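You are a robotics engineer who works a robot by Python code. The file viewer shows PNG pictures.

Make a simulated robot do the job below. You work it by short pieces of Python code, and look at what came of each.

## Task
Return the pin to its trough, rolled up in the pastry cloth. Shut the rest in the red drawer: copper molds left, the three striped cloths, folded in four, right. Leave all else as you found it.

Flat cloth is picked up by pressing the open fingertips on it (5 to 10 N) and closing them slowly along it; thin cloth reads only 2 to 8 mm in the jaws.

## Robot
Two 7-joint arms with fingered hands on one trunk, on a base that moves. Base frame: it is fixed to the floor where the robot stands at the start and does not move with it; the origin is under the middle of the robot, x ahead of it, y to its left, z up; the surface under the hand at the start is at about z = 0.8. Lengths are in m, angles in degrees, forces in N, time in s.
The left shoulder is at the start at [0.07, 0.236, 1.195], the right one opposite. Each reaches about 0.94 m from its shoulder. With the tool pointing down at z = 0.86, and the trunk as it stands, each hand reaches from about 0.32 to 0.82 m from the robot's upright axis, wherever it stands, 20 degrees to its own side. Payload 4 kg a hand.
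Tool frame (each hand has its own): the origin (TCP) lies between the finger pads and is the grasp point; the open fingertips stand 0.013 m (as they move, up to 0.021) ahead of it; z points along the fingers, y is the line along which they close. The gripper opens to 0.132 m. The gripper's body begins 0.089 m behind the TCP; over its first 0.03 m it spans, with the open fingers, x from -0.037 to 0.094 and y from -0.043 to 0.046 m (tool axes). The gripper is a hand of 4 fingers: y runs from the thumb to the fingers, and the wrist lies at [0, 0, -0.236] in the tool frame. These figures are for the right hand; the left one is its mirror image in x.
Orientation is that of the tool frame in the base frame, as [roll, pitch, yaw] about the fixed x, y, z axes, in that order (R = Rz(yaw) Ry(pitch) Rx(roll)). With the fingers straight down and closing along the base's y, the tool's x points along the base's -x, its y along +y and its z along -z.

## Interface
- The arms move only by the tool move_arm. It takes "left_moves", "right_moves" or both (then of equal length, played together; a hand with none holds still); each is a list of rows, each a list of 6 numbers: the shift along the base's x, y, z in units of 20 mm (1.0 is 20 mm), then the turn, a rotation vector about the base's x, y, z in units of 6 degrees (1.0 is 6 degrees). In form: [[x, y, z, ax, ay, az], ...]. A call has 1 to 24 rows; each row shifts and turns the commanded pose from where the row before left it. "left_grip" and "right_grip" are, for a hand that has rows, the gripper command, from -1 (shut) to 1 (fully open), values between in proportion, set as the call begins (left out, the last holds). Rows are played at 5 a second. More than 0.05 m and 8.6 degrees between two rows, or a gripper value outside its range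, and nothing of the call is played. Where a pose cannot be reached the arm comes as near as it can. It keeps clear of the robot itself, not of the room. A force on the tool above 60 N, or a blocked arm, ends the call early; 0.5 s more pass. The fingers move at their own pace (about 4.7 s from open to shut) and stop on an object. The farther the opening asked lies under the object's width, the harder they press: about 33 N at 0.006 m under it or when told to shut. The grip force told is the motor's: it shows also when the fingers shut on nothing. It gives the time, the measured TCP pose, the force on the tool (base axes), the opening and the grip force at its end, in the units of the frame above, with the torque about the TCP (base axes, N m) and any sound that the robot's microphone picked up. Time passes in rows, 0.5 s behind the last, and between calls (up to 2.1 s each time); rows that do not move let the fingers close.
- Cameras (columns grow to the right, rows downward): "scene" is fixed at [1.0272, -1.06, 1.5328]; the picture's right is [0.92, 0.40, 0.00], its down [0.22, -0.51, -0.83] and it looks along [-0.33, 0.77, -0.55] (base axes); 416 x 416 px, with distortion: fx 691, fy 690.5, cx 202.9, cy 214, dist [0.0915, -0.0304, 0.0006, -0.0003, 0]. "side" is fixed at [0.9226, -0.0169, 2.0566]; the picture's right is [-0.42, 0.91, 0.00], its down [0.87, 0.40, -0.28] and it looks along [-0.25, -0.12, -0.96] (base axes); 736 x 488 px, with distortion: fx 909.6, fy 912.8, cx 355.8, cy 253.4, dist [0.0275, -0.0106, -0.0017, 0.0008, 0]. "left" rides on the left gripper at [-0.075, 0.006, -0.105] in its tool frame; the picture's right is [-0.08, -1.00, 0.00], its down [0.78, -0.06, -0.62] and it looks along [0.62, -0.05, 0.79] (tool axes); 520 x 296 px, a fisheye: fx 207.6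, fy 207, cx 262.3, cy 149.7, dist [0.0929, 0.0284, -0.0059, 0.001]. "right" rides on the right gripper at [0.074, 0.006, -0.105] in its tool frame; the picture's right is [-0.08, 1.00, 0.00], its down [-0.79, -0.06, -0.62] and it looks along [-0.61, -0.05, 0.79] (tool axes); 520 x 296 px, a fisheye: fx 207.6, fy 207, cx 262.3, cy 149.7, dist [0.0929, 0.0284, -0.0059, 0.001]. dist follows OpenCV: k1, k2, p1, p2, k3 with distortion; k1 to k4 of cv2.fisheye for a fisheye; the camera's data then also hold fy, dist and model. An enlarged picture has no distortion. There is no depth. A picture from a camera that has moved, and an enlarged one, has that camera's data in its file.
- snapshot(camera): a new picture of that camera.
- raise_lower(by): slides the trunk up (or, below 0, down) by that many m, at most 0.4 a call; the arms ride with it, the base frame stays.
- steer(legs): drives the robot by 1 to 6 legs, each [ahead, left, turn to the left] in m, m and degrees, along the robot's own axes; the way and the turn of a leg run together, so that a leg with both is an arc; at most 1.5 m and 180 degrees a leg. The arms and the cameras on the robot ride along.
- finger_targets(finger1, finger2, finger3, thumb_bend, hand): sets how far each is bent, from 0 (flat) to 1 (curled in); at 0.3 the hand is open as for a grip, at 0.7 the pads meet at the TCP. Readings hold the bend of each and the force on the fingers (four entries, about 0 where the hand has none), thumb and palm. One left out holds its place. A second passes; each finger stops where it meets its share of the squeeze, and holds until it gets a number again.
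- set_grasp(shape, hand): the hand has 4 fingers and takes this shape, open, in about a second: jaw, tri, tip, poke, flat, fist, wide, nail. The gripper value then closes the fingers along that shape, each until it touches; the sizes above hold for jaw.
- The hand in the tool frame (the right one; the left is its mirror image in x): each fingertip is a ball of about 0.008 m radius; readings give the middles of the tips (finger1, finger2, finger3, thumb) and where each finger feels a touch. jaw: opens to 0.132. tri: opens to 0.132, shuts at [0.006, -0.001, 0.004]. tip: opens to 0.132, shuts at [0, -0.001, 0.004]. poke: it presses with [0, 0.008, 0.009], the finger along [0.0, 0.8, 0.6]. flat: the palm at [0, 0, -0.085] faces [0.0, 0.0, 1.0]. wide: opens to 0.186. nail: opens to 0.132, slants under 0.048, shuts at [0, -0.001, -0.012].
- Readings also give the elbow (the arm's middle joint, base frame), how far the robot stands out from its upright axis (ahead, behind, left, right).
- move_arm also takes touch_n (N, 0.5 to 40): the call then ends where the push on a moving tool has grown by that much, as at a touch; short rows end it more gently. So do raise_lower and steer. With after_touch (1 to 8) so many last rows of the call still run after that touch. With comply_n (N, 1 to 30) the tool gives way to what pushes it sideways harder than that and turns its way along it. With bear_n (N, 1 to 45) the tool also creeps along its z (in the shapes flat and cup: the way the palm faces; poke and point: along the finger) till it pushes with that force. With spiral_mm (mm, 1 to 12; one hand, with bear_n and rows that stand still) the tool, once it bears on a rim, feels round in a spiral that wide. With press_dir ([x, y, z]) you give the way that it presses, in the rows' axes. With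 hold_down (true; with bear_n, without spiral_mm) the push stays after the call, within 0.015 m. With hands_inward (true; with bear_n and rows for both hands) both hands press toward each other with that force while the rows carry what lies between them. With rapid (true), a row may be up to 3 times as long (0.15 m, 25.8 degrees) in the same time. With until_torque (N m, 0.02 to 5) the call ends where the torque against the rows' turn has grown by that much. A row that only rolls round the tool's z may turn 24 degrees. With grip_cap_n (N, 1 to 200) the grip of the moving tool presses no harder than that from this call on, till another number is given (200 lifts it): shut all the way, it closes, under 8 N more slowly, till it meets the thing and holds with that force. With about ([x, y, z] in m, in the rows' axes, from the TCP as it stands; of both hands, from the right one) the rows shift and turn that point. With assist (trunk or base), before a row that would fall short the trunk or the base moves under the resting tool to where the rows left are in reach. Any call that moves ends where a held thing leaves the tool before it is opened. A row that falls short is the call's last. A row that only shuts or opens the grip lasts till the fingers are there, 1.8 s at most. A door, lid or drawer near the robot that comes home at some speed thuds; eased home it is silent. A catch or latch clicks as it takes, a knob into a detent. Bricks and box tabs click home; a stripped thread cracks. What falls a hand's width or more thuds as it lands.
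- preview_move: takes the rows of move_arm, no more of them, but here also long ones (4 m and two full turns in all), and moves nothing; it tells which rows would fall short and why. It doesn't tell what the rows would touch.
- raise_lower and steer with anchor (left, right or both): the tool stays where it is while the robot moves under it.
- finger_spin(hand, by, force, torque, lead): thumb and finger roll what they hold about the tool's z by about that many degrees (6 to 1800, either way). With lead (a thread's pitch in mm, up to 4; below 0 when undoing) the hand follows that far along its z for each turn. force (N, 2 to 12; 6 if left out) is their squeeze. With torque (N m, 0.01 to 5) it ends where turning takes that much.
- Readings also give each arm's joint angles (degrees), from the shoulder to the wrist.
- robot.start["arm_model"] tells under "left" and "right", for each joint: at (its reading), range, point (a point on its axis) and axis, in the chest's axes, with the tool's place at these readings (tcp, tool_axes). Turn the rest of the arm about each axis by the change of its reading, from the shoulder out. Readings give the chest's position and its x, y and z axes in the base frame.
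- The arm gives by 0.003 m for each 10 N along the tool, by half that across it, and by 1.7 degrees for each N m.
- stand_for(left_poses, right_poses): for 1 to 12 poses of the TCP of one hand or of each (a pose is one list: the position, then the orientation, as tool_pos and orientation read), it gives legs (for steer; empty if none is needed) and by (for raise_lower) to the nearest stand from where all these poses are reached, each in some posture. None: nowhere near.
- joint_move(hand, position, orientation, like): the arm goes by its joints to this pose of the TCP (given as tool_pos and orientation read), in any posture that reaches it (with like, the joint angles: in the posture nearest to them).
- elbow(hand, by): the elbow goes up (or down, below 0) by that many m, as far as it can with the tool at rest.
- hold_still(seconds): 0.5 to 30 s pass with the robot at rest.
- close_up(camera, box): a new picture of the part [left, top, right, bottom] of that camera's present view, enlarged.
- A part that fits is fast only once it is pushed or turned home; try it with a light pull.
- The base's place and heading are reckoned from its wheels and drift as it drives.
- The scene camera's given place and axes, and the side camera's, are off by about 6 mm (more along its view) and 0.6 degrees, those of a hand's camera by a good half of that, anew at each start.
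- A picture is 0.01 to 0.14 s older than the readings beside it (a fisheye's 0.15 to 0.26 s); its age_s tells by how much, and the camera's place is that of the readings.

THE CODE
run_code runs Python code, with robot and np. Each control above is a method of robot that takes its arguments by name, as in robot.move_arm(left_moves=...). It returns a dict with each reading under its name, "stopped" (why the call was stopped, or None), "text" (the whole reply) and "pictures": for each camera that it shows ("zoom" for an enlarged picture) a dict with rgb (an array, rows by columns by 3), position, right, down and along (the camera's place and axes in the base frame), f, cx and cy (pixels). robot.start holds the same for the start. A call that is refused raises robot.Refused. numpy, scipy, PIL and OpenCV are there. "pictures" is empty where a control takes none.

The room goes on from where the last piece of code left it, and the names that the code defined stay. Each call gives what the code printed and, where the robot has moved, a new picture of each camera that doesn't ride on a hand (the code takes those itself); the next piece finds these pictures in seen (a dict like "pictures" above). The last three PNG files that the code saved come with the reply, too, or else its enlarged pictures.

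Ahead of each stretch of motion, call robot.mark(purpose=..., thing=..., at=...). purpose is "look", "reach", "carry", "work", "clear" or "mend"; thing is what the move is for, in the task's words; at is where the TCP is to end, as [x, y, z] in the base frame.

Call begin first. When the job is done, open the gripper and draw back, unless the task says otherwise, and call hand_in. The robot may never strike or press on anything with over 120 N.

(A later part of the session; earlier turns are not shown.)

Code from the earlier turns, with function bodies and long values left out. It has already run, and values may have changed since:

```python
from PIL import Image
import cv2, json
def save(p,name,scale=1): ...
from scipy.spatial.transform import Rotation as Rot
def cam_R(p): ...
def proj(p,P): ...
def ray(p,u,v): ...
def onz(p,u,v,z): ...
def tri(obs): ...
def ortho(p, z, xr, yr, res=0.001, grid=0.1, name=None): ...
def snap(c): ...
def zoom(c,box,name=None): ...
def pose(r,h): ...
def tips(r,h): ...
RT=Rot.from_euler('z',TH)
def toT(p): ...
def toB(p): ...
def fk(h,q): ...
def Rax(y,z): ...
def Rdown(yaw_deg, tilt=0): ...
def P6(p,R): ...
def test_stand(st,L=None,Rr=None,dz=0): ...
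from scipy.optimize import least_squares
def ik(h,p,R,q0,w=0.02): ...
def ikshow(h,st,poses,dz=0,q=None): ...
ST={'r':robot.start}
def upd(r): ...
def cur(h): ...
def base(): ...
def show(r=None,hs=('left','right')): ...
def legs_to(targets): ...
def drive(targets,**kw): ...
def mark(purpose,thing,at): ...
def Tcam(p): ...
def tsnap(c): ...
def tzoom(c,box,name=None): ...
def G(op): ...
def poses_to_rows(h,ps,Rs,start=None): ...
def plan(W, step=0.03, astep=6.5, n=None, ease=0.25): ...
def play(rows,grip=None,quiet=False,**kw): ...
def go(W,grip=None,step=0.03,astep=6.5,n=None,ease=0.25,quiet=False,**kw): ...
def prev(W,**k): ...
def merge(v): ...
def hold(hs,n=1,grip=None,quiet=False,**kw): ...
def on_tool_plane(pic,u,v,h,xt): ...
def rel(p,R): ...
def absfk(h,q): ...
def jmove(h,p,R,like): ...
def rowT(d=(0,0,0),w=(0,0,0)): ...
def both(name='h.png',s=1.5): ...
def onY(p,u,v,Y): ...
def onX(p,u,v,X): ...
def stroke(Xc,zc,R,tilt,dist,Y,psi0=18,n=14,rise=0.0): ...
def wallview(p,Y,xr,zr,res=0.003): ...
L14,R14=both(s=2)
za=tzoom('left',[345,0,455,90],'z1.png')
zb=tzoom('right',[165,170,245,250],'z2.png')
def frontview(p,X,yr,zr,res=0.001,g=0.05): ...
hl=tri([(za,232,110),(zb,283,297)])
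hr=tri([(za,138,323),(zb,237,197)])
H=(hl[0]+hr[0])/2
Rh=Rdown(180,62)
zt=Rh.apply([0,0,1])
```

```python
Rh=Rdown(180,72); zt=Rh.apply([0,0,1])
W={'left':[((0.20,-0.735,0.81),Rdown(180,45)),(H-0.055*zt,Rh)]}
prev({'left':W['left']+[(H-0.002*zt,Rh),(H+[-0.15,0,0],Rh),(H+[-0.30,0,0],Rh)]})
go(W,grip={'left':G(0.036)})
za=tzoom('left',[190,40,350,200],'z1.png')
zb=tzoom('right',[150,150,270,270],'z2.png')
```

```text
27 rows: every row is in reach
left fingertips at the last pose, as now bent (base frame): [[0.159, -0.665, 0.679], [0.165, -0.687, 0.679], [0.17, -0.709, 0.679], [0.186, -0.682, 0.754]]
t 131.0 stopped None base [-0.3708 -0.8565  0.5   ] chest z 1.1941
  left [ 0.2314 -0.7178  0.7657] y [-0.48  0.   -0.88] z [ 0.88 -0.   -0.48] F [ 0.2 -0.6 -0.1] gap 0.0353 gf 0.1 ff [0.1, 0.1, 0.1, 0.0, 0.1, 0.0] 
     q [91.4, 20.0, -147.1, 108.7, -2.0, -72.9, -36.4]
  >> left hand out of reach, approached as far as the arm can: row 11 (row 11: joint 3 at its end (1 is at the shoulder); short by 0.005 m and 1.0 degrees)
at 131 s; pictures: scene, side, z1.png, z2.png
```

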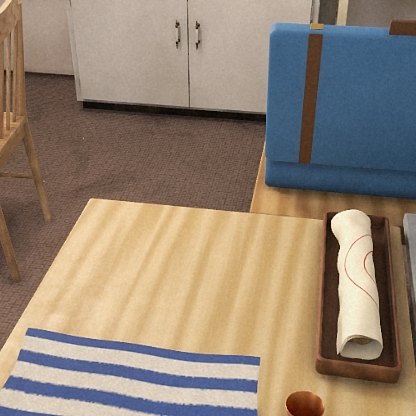

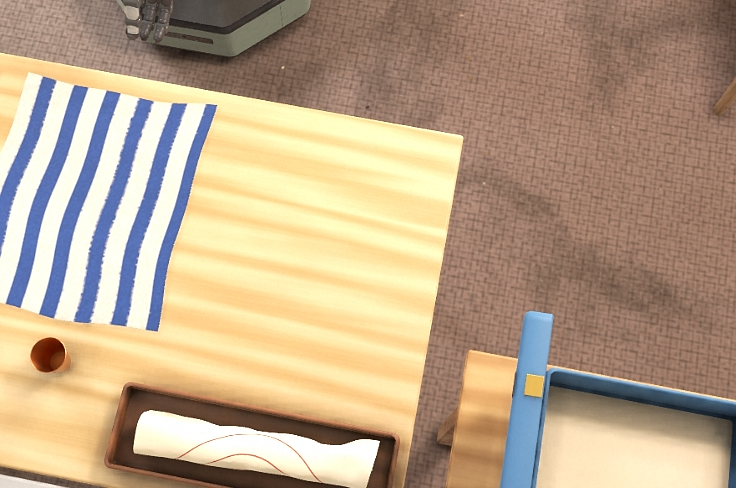

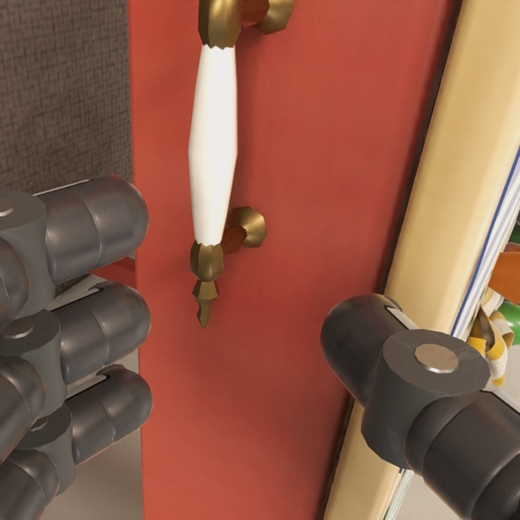

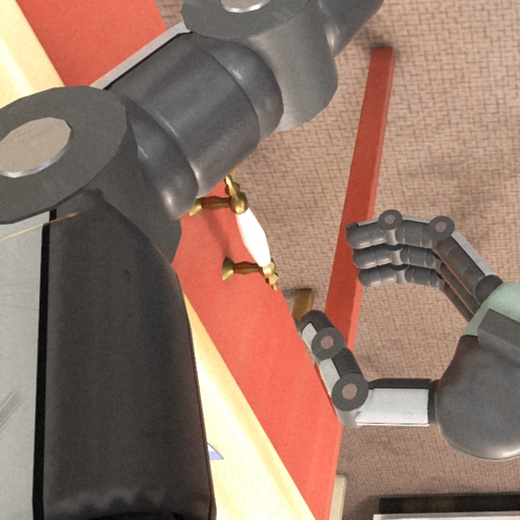

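```python
print(onX(za,206,262,0.3088),onX(za,219,12,0.3085),onX(za,213,152,0.3086))
print(tri([(za,206,262),(zb,238,203)]),tri([(za,219,12),(zb,269,270)]))
for tl in (72,68):
    Rh=Rdown(180,tl); zt=Rh.apply([0,0,1])
    prev({'left':[(H-0.04*zt,Rh),(H-0.002*zt,Rh)]},step=0.015,astep=4)
    prev({'left':[(H-0.04*zt,Rh),(H-0.002*zt,Rh),(H+[-0.30,0,0],Rh)]})
q=ST['r']['left_joint angles']
q=ikshow('left',base(),[(H-0.04*zt,Rh),(H,Rh),(H+[-0.1,0,0],Rh),(H+[-0.2,0,0],Rh),(H+[-0.3,0,0],Rh)],0,q)
```

```text
[ 0.3088 -0.7517  0.7152] [ 0.3085 -0.6716  0.7154] [ 0.3086 -0.7113  0.7158]
(array([ 0.3044, -0.7486,  0.7184]), [0.0006438457720482245, 0.0006393280152898918]) (array([ 0.3031, -0.6707,  0.7188]), [0.00032161676602921255, 0.00031074673681484675])
8 rows: every row is in reach
left fingertips at the last pose, as now bent (base frame): [[0.454, -0.594, 0.691], [0.46, -0.616, 0.691], [0.465, -0.639, 0.691], [0.475, -0.613, 0.742]]
17 rows: every row is in reach
left fingertips at the last pose, as now bent (base frame): [[0.164, -0.663, 0.69], [0.169, -0.686, 0.69], [0.175, -0.708, 0.69], [0.185, -0.682, 0.742]]
8 rows: every row is in reach
left fingertips at the last pose, as now bent (base frame): [[0.452, -0.594, 0.691], [0.458, -0.617, 0.691], [0.463, -0.639, 0.691], [0.476, -0.612, 0.742]]
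17 rows: every row is in reach
left fingertips at the last pose, as now bent (base frame): [[0.162, -0.664, 0.691], [0.168, -0.686, 0.691], [0.173, -0.708, 0.691], [0.186, -0.681, 0.741]]
[ 0.272 -0.706  0.732] [  78.   23. -147.   93.   36.  -68.  -72.] 0.0 0.0 elbow [ 0.38  0.35 -0.1 ]
[ 0.309 -0.706  0.717] [  74.   23. -141.   84.   29.  -61.  -69.] 0.0 0.0 elbow [ 0.37  0.35 -0.11]
[ 0.209 -0.706  0.717] [  67.   24. -147.   95.   69.  -69. -103.] 0.0 0.0 elbow [ 0.36  0.36 -0.15]
[ 0.109 -0.706  0.717] [  29.   36. -107.  106.   84.  -42. -151.] 0.0 0.0 elbow [ 0.2   0.42 -0.27]
[ 0.009 -0.706  0.717] [   2.   38.  -90.  114.   84.  -24. -165.] 0.0 0.0 elbow [ 0.08  0.42 -0.29]
at 131 s; pictures: scene, side
```

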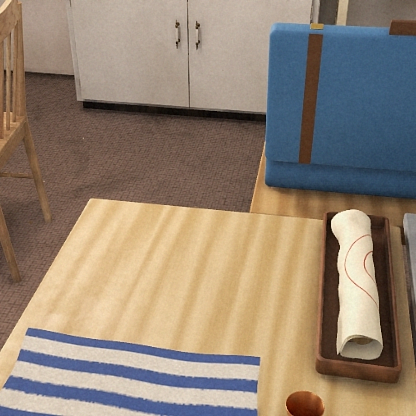

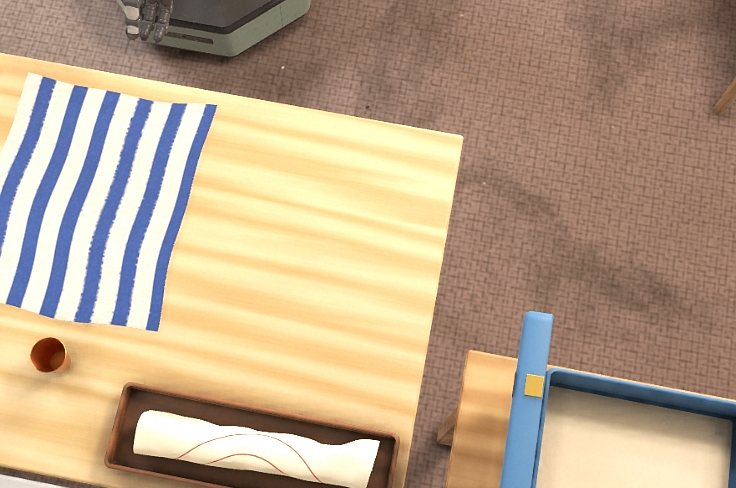

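```python
H=np.array([0.306,-0.710,0.717]); Rh=Rdown(180,68); zt=Rh.apply([0,0,1])
r=go({'left':[(H-0.04*zt,Rh),(H-0.02*zt,Rh)]},step=0.015,astep=3)
if np.linalg.norm(cur('left')[0]-(H-0.02*zt))<0.005:
    r=go({'left':[(H-0.001*zt,Rh)]},step=0.005,touch_n=5)
za=tzoom('left',[190,40,350,200],'z1.png')
zb=tzoom('right',[150,150,270,270],'z2.png')
```

```text
t 132.5 stopped None base [-0.3708 -0.8565  0.5   ] chest z 1.1943
  left [ 0.289  -0.7099  0.7245] y [-0.37 -0.   -0.93] z [ 0.93  0.   -0.37] F [ 0.4 -0.5 -0.4] gap 0.0353 gf 0.2 ff [0.0, 0.0, 0.0, 0.1, 0.1, 0.0] 
     q [74.2, 23.0, -141.6, 89.0, 35.8, -65.2, -75.2]
t 133.9 stopped None base [-0.3708 -0.8565  0.5   ] chest z 1.1939
  left [ 0.3034 -0.7104  0.717 ] y [-0.38 -0.   -0.93] z [ 0.93  0.   -0.38] F [ 0.4 -0.3 -0.4] gap 0.0353 gf 0.0 ff [0.0, 0.1, 0.1, 0.0, 0.0, 0.0] 
     q [67.8, 25.9, -131.9, 84.9, 36.6, -59.7, -83.8]
at 134 s; pictures: scene, side, z1.png, z2.png
```

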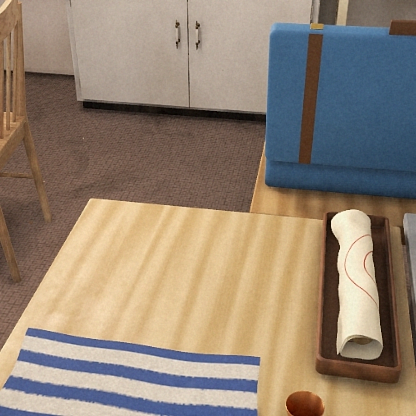

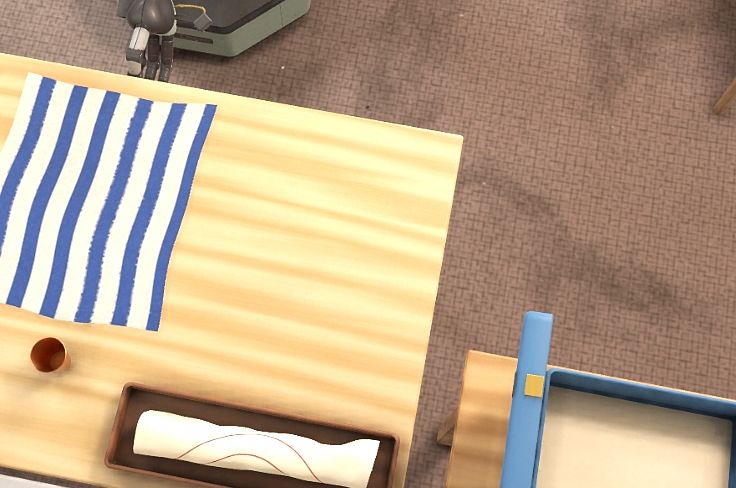

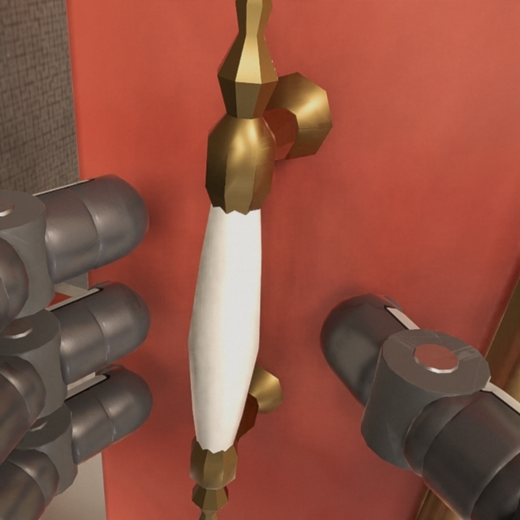

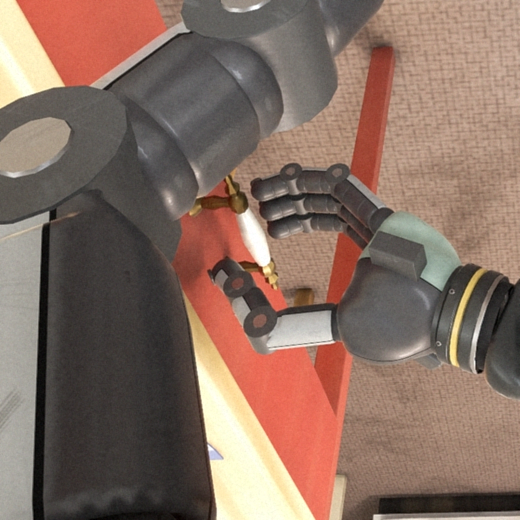

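```python
r=hold(['left'],2,grip={'left':G(0.002)})
print(r['left_fingertips'])
mark('work','red drawer',(0.02,-0.71,0.717))
rw=[rowT((-0.004,0,0)),rowT((-0.008,0,0))]+[rowT((-0.012,0,0))]*14
r=play({'left':rw},comply_n=6)
L15,R15=both(s=2)
```

```text
t 135.6 stopped None base [-0.3707 -0.8565  0.5   ] chest z 1.1937
  left [ 0.3055 -0.7107  0.7165] y [-0.38 -0.   -0.93] z [ 0.93  0.   -0.38] F [ 4.3 -1.   0. ] gap 0.0087 gf 33.1 ff [9.8, 9.9, 9.2, 0.0, 30.9, 0.1] 
     q [67.8, 26.0, -131.6, 84.8, 36.2, -59.4, -83.6]
  >> left_touch: [[-0.0224, 0.008, 0.0032], [0.0002, 0.0087, 0.0031], [0.0227, 0.0089, 0.0012], [-0.0007, -0.004, 0.0014]]
[[-0.0228, 0.0135, 0.005], [-0.0002, 0.0132, 0.0047], [0.0228, 0.013, 0.0046], [0.0005, -0.0098, 0.0031]]
t 138.3 stopped None base [-0.3708 -0.8565  0.5   ] chest z 1.194
  left [ 0.1832 -0.71    0.7163] y [-0.38 -0.   -0.93] z [ 0.93  0.   -0.38] F [ 3.4 -1.  -0.3] gap 0.0084 gf 33.0 ff [9.8, 10.0, 9.3, 0.1, 30.0, 0.1] 
     q [64.1, 20.8, -148.5, 96.4, 85.2, -69.8, -117.3]
  >> left_touch: [[-0.0227, 0.0079, 0.0033], [-0.0002, 0.0074, 0.0023], [0.0225, 0.0081, 0.0024], [0.0, -0.0038, 0.0008]]
  >> left hand out of reach, approached as far as the arm can: row 12 (row 12: joint 3, 5 at its end (1 is at the shoulder); short by 0.008 m and 0.0 degrees)
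at 138 s; pictures: scene, side, h.png
```

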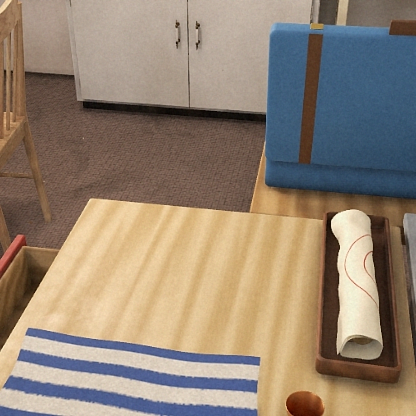

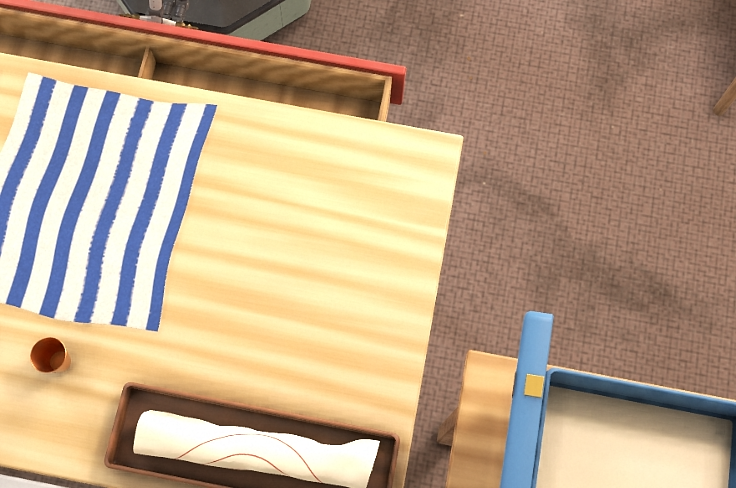

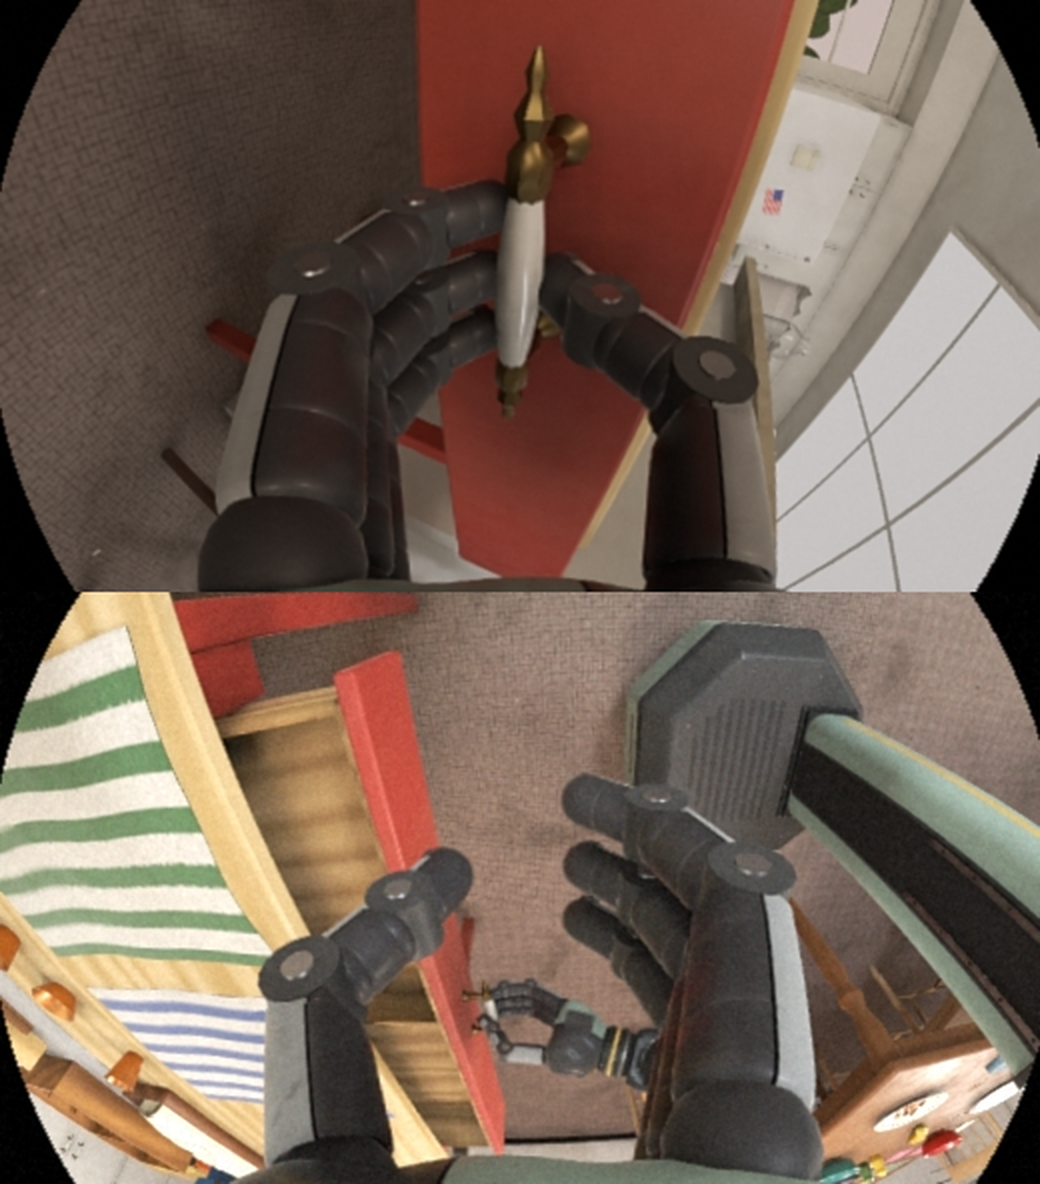

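```python
b=base()
r=drive([(b[0]-0.18,b[1],b[2])],touch_n=12)
show()
L16,R16=both(s=2)
```

```text
t 142.4 stopped None base [-0.5535 -0.8515  0.6   ] chest z 1.1936
  left [ 0.0013 -0.7089  0.716 ] y [-0.38 -0.   -0.93] z [ 0.93 -0.   -0.38] F [ 4.1 -4.  -0.2] gap 0.0084 gf 32.6 ff [9.9, 10.1, 9.5, 0.1, 30.0, 0.0] 
     q [63.6, 21.3, -147.5, 96.3, 84.6, -69.2, -117.6]
  right [-0.0643 -1.0771  0.9299] y [-1.   -0.01  0.  ] z [-0. -0. -1.] F [ 0.1  0.1 -0.2] gap 0.0274 gf 0.1 ff [0.0, 0.0, 0.0, 0.0, 0.0, 0.0] 
     q [122.5, 41.5, -124.3, 114.8, -69.7, 16.7, -20.9]
  >> left_touch: [[-0.0233, 0.0073, 0.0027], [-0.0001, 0.0086, 0.0015], [0.0236, 0.0083, 0.0014], [0.0, -0.0044, 0.0009]]
at 142 s; pictures: scene, side, h.png
```

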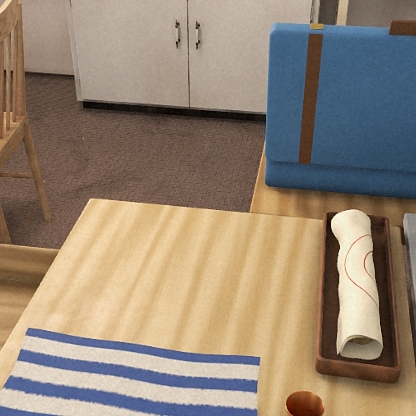

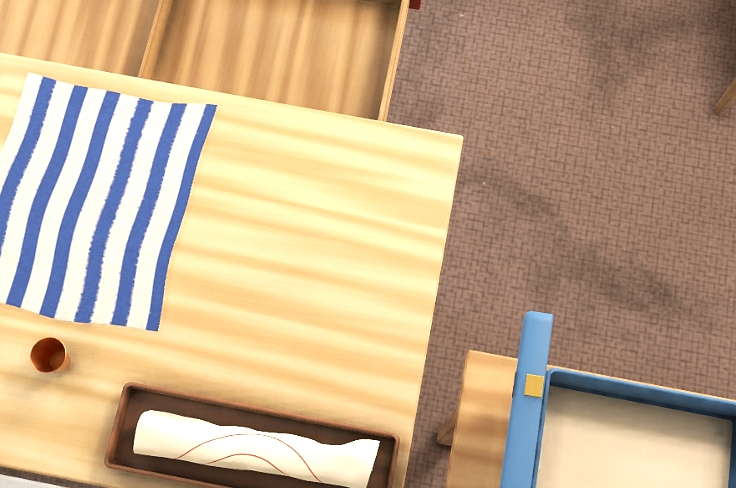

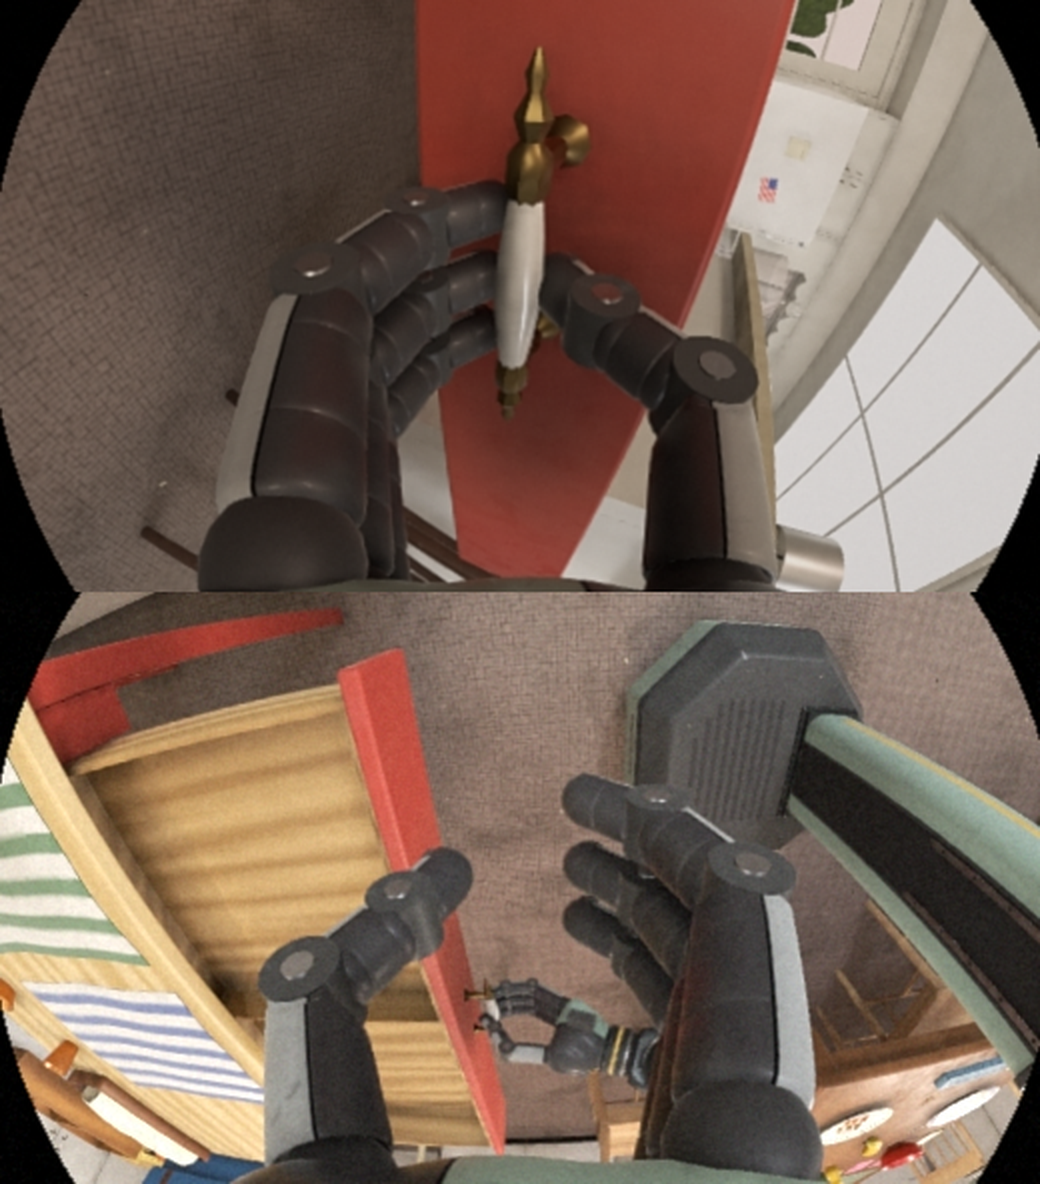

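```python
zb=tzoom('right',[20,20,260,240],'z2.png')
S16=tsnap('side')
a=ortho(R16,0.68,(-0.05,0.5),(-1.2,-0.2),0.001,grid=0.05)
b_=ortho(S16,0.68,(-0.05,0.5),(-1.2,-0.2),0.001,grid=0.05)
Image.fromarray(np.vstack([a,b_])).save('o.png')
for nm,uv in [('front panel top inner right',(335,672)),('top outer right',(352,672)),('bottom outer right',(402,650))]:
    print(nm,onX(R16,uv[0]/2,(uv[1]-592)/2,0.053 if 'inner' in nm else 0.035))
print(onX(R16,352/2,(715-592)/2,0.055))
```

```text
front panel top inner right [ 0.053  -1.1259  0.7636]
top outer right [ 0.035  -1.1257  0.7797]
bottom outer right [ 0.035  -1.1254  0.6623]
[ 0.055  -1.0935  0.7489]
at 142 s; pictures: z2.png, o.png
```

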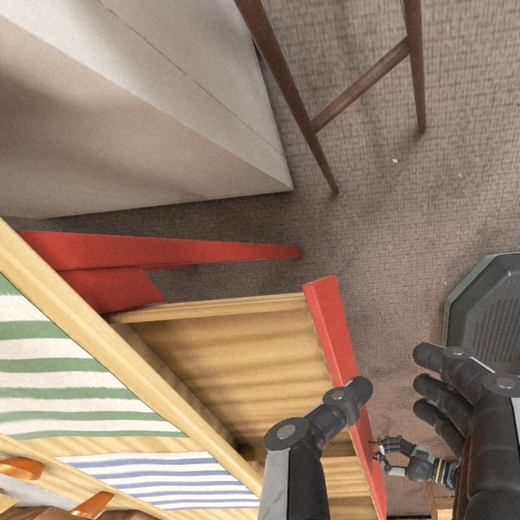

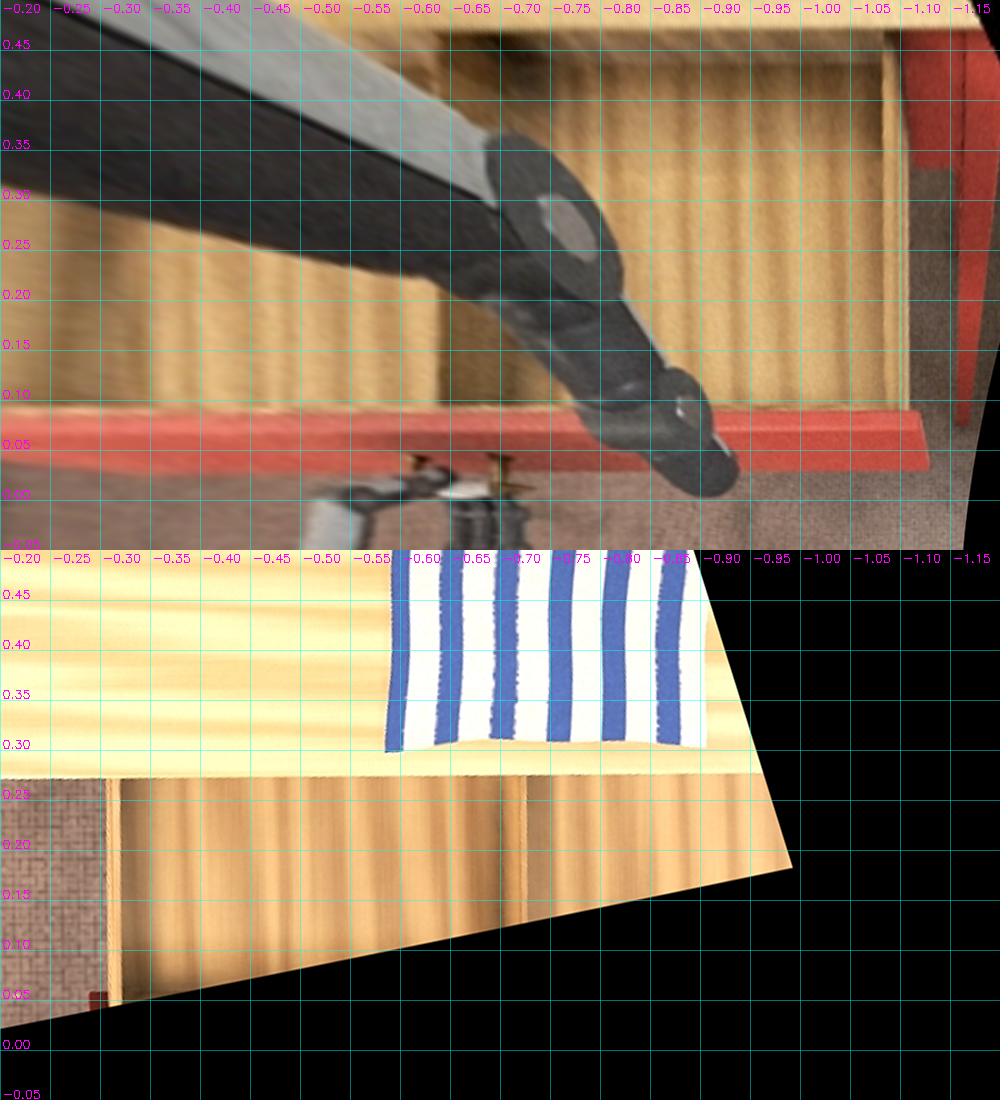

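```python
p0,_=cur('left')
W={'left':[(p0+[-0.028,0,0.014],Rdown(180,60)),((-0.06,-0.715,0.80),Rdown(180,42)),((-0.03,-0.745,0.90),Rdown(180,12)),((0.0,-0.752,0.93),Rdown(180,0))],
   'right':[(None,None),(None,None),((-0.02,-1.0,0.93),Rdown(180,0)),((0.0,-0.952,0.93),Rdown(180,0))]}
rows=plan(W,step=0.025,astep=4.5)
print(len(rows['left']),robot.preview_move(left_moves=merge(rows['left']),right_moves=merge(rows['right']))['text'])
q=ikshow('left',base(),W['left'],0,ST['r']['left_joint angles'])
for z in (0.70,0.85):
  for dz in (0,0.1):
    print(z,dz,test_stand((-0.03,-0.70),Rr=[((0.19,-0.85,z),Rdown(90)),((0.19,-1.0,z),Rdown(90))],dz=dz).replace('\n',' '),'|',test_stand((-0.10,-0.70),Rr=[((0.19,-0.85,z),Rdown(90)),((0.19,-1.0,z),Rdown(90))],dz=dz).replace('\n',' '))
```

```text
18 left hand would fall short: row 13, 14, 15, 16, 17, 18 (row 13: joint 6 at its end (1 is at the shoulder); short by 0.016 m and 4.0 degrees; another posture of the arm reaches the last pose; with assist the robot looks for a place from which the rows are in reach)
left fingertips at the last pose, as now bent (base frame): [[0.156, -0.712, 0.925], [0.161, -0.734, 0.925], [0.167, -0.757, 0.926], [0.184, -0.729, 0.927]]
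right fingertips at the last pose, as now bent (base frame): [[0.204, -0.953, 0.925], [0.199, -0.931, 0.924], [0.194, -0.909, 0.925], [0.244, -0.92, 0.926]]
[-0.027 -0.709  0.73 ] [  66.   28. -143.  108.   74.  -72. -116.] 0.0 0.0 elbow [ 0.35  0.38 -0.15]
[-0.06  -0.715  0.8  ] [  22.   38.  -71.  127.   60.  -82. -165.] 0.1 0.0 elbow [ 0.19  0.42 -0.27]
[-0.03  -0.745  0.9  ] [  17.   -2.  -19.  116.    0. -115. -161.] 32.4 6.8 elbow [ 0.2   0.22 -0.32]
[ 0.    -0.752  0.93 ] [  27.   -7.  -14.  100.   -0. -115. -164.] 73.3 13.0 elbow [ 0.25  0.18 -0.29]
0.7 0 legs: [[0.3, 0.525, 0.0]] by: -0.1 | legs: [[0.375, 0.45, 0.0]] by: -0.1
0.7 0.1 legs: [[0.3, 0.525, 0.0]] by: -0.2 | legs: [[0.375, 0.45, 0.0]] by: -0.2
0.85 0 legs: [[0.3, 0.525, 0.0]] by: 0.0 | legs: [[0.375, 0.45, 0.0]] by: 0.0
0.85 0.1 legs: [[0.3, 0.525, 0.0]] by: 0.0 | legs: [[0.375, 0.45, 0.0]] by: -0.1
at 142 s; pictures: scene, side
```

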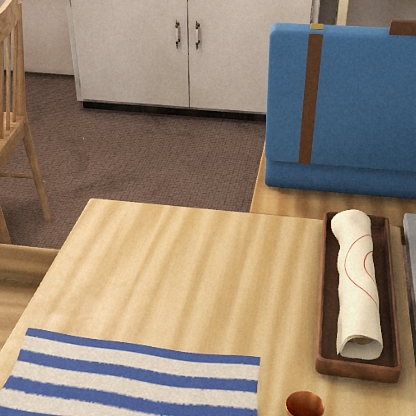

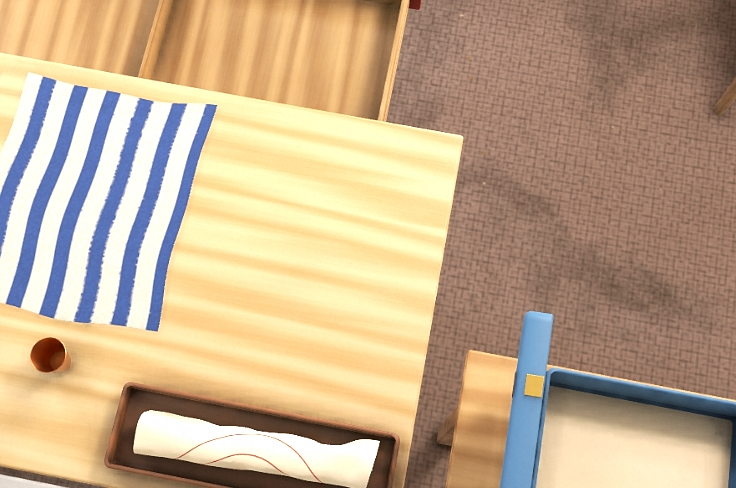

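```python
def test_stand(st,L=None,Rr=None,dz=0):
    b=base(); Rb=Rot.from_euler('z',b[2],degrees=True); Rs=Rot.from_euler('z',st[2] if len(st)>2 else 0,degrees=True)
    def f(ps):
        out=[]
        for p,R in ps:
            q=Rb.apply(Rs.inv().apply(np.array(p)-np.array([st[0],st[1],dz])))+np.array([b[0],b[1],0])
            out.append(P6(toB(q),RT*Rb*Rs.inv()*R))
        return out
    kw={}
    if L: kw['left_poses']=f(L)
    if Rr: kw['right_poses']=f(Rr)
    return robot.stand_for(**kw)['text'].replace('\n',' ')
for z in (0.70,0.88):
  for st in [(-0.03,-0.70),(-0.08,-0.68),(-0.15,-0.70)]:
    print(z,st,test_stand(st,Rr=[((0.19,-0.85,z),Rdown(90)),((0.19,-1.0,z),Rdown(90))]))
def pv(W,**k):
    rows=plan(W,**k); t=robot.preview_move(**{h+'_moves':merge(v) for h,v in rows.items()})['text']
    return len(next(iter(rows.values()))),'; '.join(l for l in t.split('\n') if 'fingertips' not in l)
a0=(p0+[-0.028,0,0.014],Rdown(180,62))
print(pv({'left':[a0,((-0.03,-0.71,0.80),Rdown(180,62)),((0.06,-0.73,0.88),Rdown(180,55)),((0.08,-0.75,0.93),Rdown(180,25)),((0.0,-0.752,0.93),Rdown(180,0))]}))
qa,_,_=ik('left',*rel(*a0),ST['r']['left_joint angles'])
for tg in [(-0.03,-0.752,0.93),(-0.08,-0.752,0.93)]:
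    q1,e,a=ik('left',*rel(tg,Rdown(180)),(112,20,-115,100,-68,18,-10)); print(np.round(qa),np.round(q1))
    for s in np.linspace(0,1,9):
        p,R,pts=absfk('left',qa+(q1-qa)*s); print('   ',p,np.round(R.as_matrix()[:,2],2),pts[3])
```

```text
0.7 (-0.03, -0.7) legs: [] by: 0.0
0.7 (-0.08, -0.68) legs: [] by: 0.0
0.7 (-0.15, -0.7) legs: [] by: 0.0
0.88 (-0.03, -0.7) legs: [] by: 0.2
0.88 (-0.08, -0.68) legs: [] by: 0.1
0.88 (-0.15, -0.7) legs: [] by: 0.0
(19, 'left hand would fall short: row 16, 17, 18, 19 (row 16: joint 6 at its end (1 is at the shoulder); short by 0.014 m and 5.0 degrees; another posture of the arm reaches the last pose; with assist the robot looks for a place from which the rows are in reach)')
[  66.   25. -146.  106.   81.  -72. -119.] [ 114.   20. -116.   99.  -70.   20.  -14.]
    [-0.0267 -0.7089  0.73  ] [ 0.88  0.   -0.47] [-0.205  -0.4826  1.0414]
    [ 0.0169 -0.7893  0.7728] [ 0.9  -0.24 -0.37] [-0.1885 -0.4871  1.0726]
    [ 0.0357 -0.8581  0.8005] [ 0.82 -0.45 -0.35] [-0.1754 -0.4915  1.1057]
    [ 0.0384 -0.9041  0.8129] [ 0.69 -0.59 -0.42] [-0.1661 -0.496   1.1403]
    [ 0.0332 -0.9206  0.8161] [ 0.53 -0.63 -0.56] [-0.1606 -0.5004  1.176 ]
    [ 0.0251 -0.9065  0.8204] [ 0.38 -0.57 -0.73] [-0.1592 -0.5048  1.2122]
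    [ 0.0145 -0.8667  0.8367] [ 0.25 -0.42 -0.87] [-0.1618 -0.5091  1.2486]
    [-0.0021 -0.811   0.8725] [ 0.13 -0.21 -0.97] [-0.1685 -0.5134  1.2847]
    [-0.03  -0.752  0.93 ] [ 0. -0. -1.] [-0.1793 -0.5177  1.3199]
[  66.   25. -146.  106.   81.  -72. -119.] [ 115.   24. -114.  110.  -70.   17.   -6.]
    [-0.0267 -0.7089  0.73  ] [ 0.88  0.   -0.47] [-0.205  -0.4826  1.0414]
    [ 0.011  -0.7908  0.7749] [ 0.89 -0.24 -0.38] [-0.1891 -0.4847  1.0736]
    [ 0.0226 -0.862   0.8066] [ 0.81 -0.46 -0.36] [-0.1768 -0.4868  1.1075]
    [ 0.0154 -0.9115  0.8239] [ 0.67 -0.61 -0.43] [-0.1684 -0.4888  1.1428]
    [-0.0015 -0.9317  0.8306] [ 0.5  -0.67 -0.55] [-0.1639 -0.4908  1.1789]
    [-0.0207 -0.9203  0.8352] [ 0.34 -0.62 -0.71] [-0.1636 -0.4927  1.2156]
    [-0.0387 -0.8804  0.8482] [ 0.2  -0.46 -0.86] [-0.1674 -0.4946  1.2521]
    [-0.0568 -0.8204  0.8783] [ 0.09 -0.24 -0.97] [-0.1754 -0.4964  1.2882]
    [-0.08  -0.752  0.93 ] [-0.  0. -1.] [-0.1875 -0.498   1.3232]
at 142 s; pictures: scene, side
```

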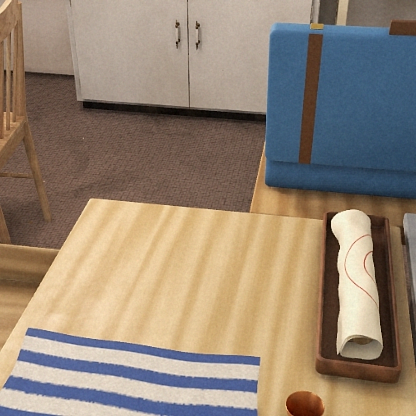

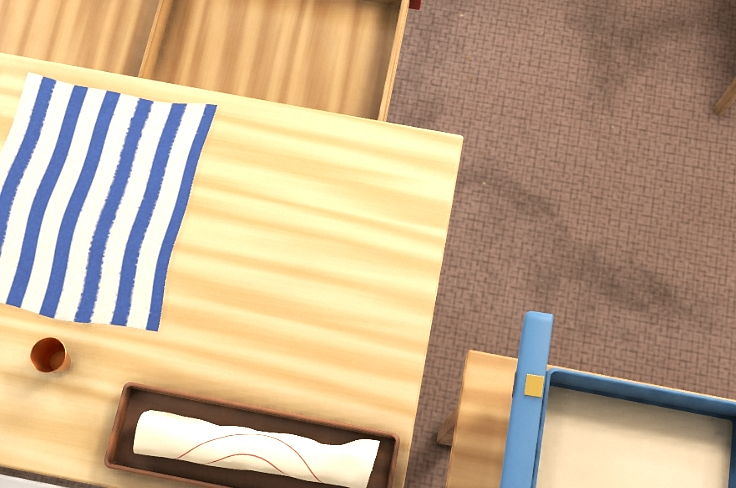

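```python
mark('clear','red drawer',(-0.03,-0.752,0.93))
hold(['left'],1,grip={'left':G(0.03)},quiet=True)
r=go({'left':[(p0+[-0.028,0,0.014],Rdown(180,64)),((-0.035,-0.71,0.82),Rdown(180,60))]},step=0.018,astep=4)
qa=np.array(r['left_joint angles'])
q1,e,a=ik('left',*rel((-0.03,-0.752,0.94),Rdown(180)),(112,20,-115,100,-68,18,-10)); print(np.round(qa),np.round(q1))
for s in np.linspace(0,1,9):
    p,R,pts=absfk('left',qa+(q1-qa)*s); print('   ',p,np.round(R.as_matrix()[:,2],2),pts[3])
```

```text
t 146.3 stopped None base [-0.5534 -0.8515  0.6   ] chest z 1.1938
  left [-0.0347 -0.71    0.8204] y [-0.5  -0.   -0.87] z [ 0.87 -0.01 -0.5 ] F [ 0.2 -0.6 -0.3] gap 0.0308 gf 0.0 ff [0.0, 0.1, 0.0, 0.1, 0.1, 0.0] 
     q [35.4, 39.1, -95.4, 124.4, 83.2, -61.5, -168.3]
[  35.   39.  -95.  124.   83.  -62. -168.] [ 115.   20. -115.   99.  -71.   21.  -14.]
    [-0.0395 -0.7095  0.8238] [ 0.87 -0.01 -0.49] [-0.3259 -0.4176  0.9569]
    [ 0.0101 -0.8022  0.8985] [ 0.94 -0.25 -0.26] [-0.2827 -0.4291  0.9828]
    [ 0.0173 -0.8977  0.9488] [ 0.85 -0.52 -0.11] [-0.2441 -0.4409  1.017 ]
    [-0.0031 -0.9734  0.9621] [ 0.65 -0.75 -0.12] [-0.2116 -0.453   1.0586]
    [-0.0298 -1.0103  0.9415] [ 0.42 -0.86 -0.28] [-0.1867 -0.4653  1.1063]
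    [-0.0452 -0.9984  0.9054] [ 0.24 -0.82 -0.52] [-0.1706 -0.478   1.1586]
    [-0.0434 -0.9403  0.8801] [ 0.12 -0.62 -0.77] [-0.1641 -0.4908  1.2138]
    [-0.0326 -0.8506  0.8885] [ 0.06 -0.32 -0.95] [-0.1677 -0.504   1.2701]
    [-0.03  -0.752  0.94 ] [ 0. -0. -1.] [-0.1816 -0.5173  1.3255]
at 146 s; pictures: scene, side
```

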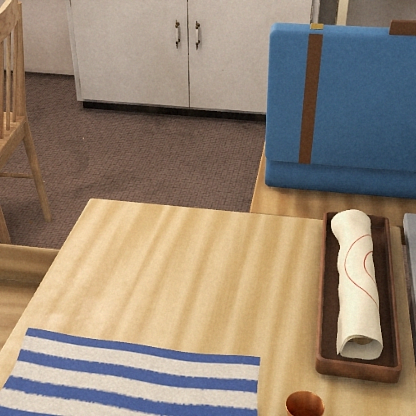

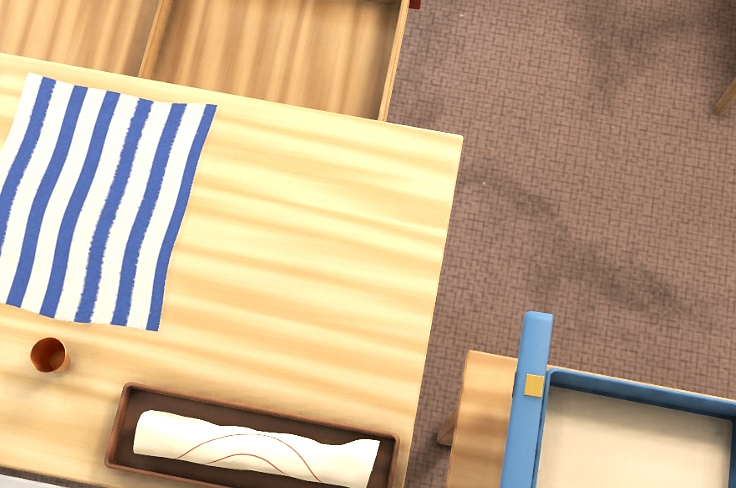

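```python
def ik_el(h,p,R,q0,ez):
    Rm=R.as_matrix()
    def f(q):
        pp,RR,pts,_=fk(h,q)
        return np.r_[(pp-p)*1000,Rot.from_matrix(RR@Rm.T).as_rotvec()*300,(pts[3][2]-ez)*200,(q-q0)*0.001]
    return least_squares(f,q0,max_nfev=40).x
for pos,tl in [((-0.035,-0.71,0.82),60),((-0.035,-0.73,0.86),45),((-0.035,-0.73,0.86),35),((0.05,-0.73,0.86),40)]:
    print(pos,tl); q=qa.copy()
    for ez in np.arange(-0.24,0.13,0.045):
        q=ik_el('left',*rel(pos,Rdown(180,tl)),q,ez); print('   ',round(ez,2),np.round(q))
```

```text
(-0.035, -0.71, 0.82) 60
    -0.24 [  35.   39.  -94.  123.   81.  -62. -168.]
    -0.2 [  51.   37. -114.  122.   92.  -68. -162.]
    -0.15 [  65.   29. -133.  121.  105.  -74. -158.]
    -0.11 [  74.   20. -147.  119.  121.  -80. -159.]
    -0.06 [  87.   14. -162.  121.   98.  -85. -121.]
    -0.02 [  92.  -11. -184.  119.  117.  -97. -108.]
    0.03 [  92.   -9. -182.  120.  112.  -96. -106.]
    0.07 [  98.   23. -154.  127.   18.  -83.  -52.]
    0.12 [  99.   22. -155.  128.   15.  -83.  -47.]
(-0.035, -0.73, 0.86) 45
    -0.24 [  33.   38.  -72.  130.   46.  -89. -151.]
    -0.2 [  49.   37.  -93.  128.   78.  -92. -166.]
    -0.15 [  63.   33. -110.  126.   97.  -96. -171.]
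    -0.11 [  74.   28. -124.  125.  110. -101. -171.]
    -0.06 [  83.   21. -136.  124.  121. -105. -169.]
    -0.02 [  92.   11. -149.  123.  133. -110. -164.]
    0.03 [ 100.   -5. -166.  121.  147. -116. -155.]
    0.07 [ 103.  -19. -179.  121.  158. -120. -146.]
    0.12 [ 103.  -19. -178.  121.  158. -121. -146.]
(-0.035, -0.73, 0.86) 35
    -0.24 [  37.   32.  -71.  125.   69. -103. -175.]
    -0.2 [  50.   33.  -87.  123.   87. -107. -180.]
    -0.15 [  62.   32. -101.  122.  100. -112. -181.]
    -0.11 [  73.   29. -114.  121.  112. -116. -181.]
    -0.06 [  83.   24. -127.  120.  123. -121. -180.]
    -0.02 [  91.   17. -139.  118.  133. -125. -176.]
    0.03 [  99.    6. -153.  117.  146. -131. -170.]
    0.07 [ 107.  -18. -176.  116.  168. -138. -156.]
    0.12 [ 107.  -18. -176.  116.  168. -138. -156.]
(0.05, -0.73, 0.86) 40
    -0.24 [  42.   19.  -67.  105.  106. -100. -218.]
    -0.2 [  53.   23.  -82.  103.  116. -108. -216.]
    -0.15 [  63.   23.  -96.  101.  124. -116. -211.]
    -0.11 [  73.   22. -111.  100.  131. -123. -205.]
    -0.06 [  83.   18. -125.   99.  138. -129. -199.]
    -0.02 [  91.   11. -140.   97.  146. -136. -190.]
    0.03 [ 100.   -2. -160.   96.  158. -145. -176.]
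    0.07 [ 103.  -15. -178.   95.  170. -149. -162.]
    0.12 [ 103.  -15. -177.   95.  170. -149. -162.]
at 146 s; pictures: none, as the robot has not moved
```

```python
try:
    r=jmove('left',(-0.03,-0.752,0.94),Rdown(180),q1); show()
except robot.Refused as e:
    print('refused',e)
```

```text
t 150.6 stopped None base [-0.5534 -0.8515  0.6   ] chest z 1.1932
  left [-0.0297 -0.7524  0.9403] y [-1. -0. -0.] z [ 0. -0. -1.] F [-0.2 -0.1  0.1] gap 0.0308 gf 0.1 ff [0.0, 0.1, 0.0, 0.1, 0.0, 0.0] 
     q [118.0, 20.4, -117.9, 101.5, -67.5, 21.8, -11.6]
  right [-0.0639 -1.0771  0.9299] y [-1.   -0.01  0.  ] z [-0. -0. -1.] F [ 0.   0.1 -0.6] gap 0.0274 gf 0.1 ff [0.0, 0.0, 0.0, 0.1, 0.0, 0.0] 
     q [122.4, 41.6, -124.1, 114.8, -69.9, 16.7, -20.9]
at 151 s; pictures: scene, side
```

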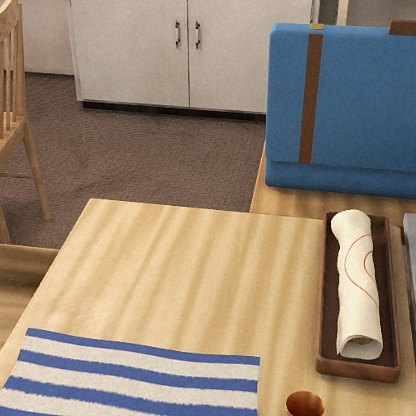

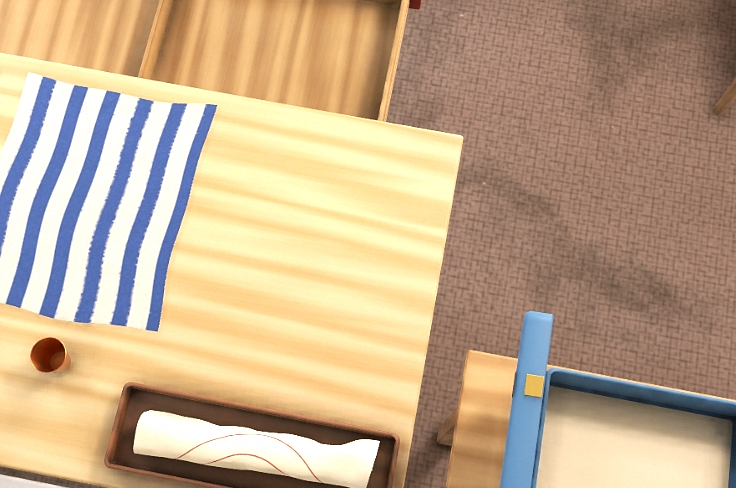

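```python
mark('reach','blue striped cloth',(0.53,-0.60,0.815))
drive([(-0.04,-0.70,0)]); show(hs=())
Rv=Rdown(180,-0.6)
go({'left':[((0.53,-0.605,0.885),Rv)],'right':[((0.53,-0.80,0.885),Rv)]},grip={'left':G(0.062),'right':G(0.062)})
L17,R17=both(s=1.5)
S17=tsnap('side')
a=ortho(L17,0.80,(0.3,0.78),(-0.92,-0.48),0.001,grid=0.05)
b_=ortho(R17,0.80,(0.3,0.78),(-0.92,-0.48),0.001,grid=0.05)
c_=ortho(S16,0.80,(0.3,0.78),(-0.92,-0.48),0.001,grid=0.05)
Image.fromarray(np.hstack([a,b_,c_])).save('o.png')
```

```text
t 154.3 stopped None base [-0.0421 -0.7051 -0.3   ] chest z 1.1929
t 156.1 stopped None base [-0.042  -0.7051 -0.3   ] chest z 1.1931
  left [ 0.531  -0.6039  0.8833] y [-1.    0.    0.01] z [-0.01  0.   -1.  ] F [ 0.1 -0.   0.4] gap 0.0616 gf 0.1 ff [0.0, 0.0, 0.1, 0.0, 0.0, 0.1] 
     q [110.8, 16.2, -122.5, 88.1, -64.2, 21.1, -19.0]
  right [ 0.532  -0.7983  0.8845] y [-1.    0.    0.01] z [-0.01 -0.   -1.  ] F [ 0.2  0.5 -0.4] gap 0.0612 gf 0.1 ff [0.0, 0.0, 0.0, 0.0, 0.0, 0.1] 
     q [110.1, 15.0, -121.4, 86.7, -65.4, 21.0, -19.5]
at 156 s; pictures: scene, side, h.png, o.png
```

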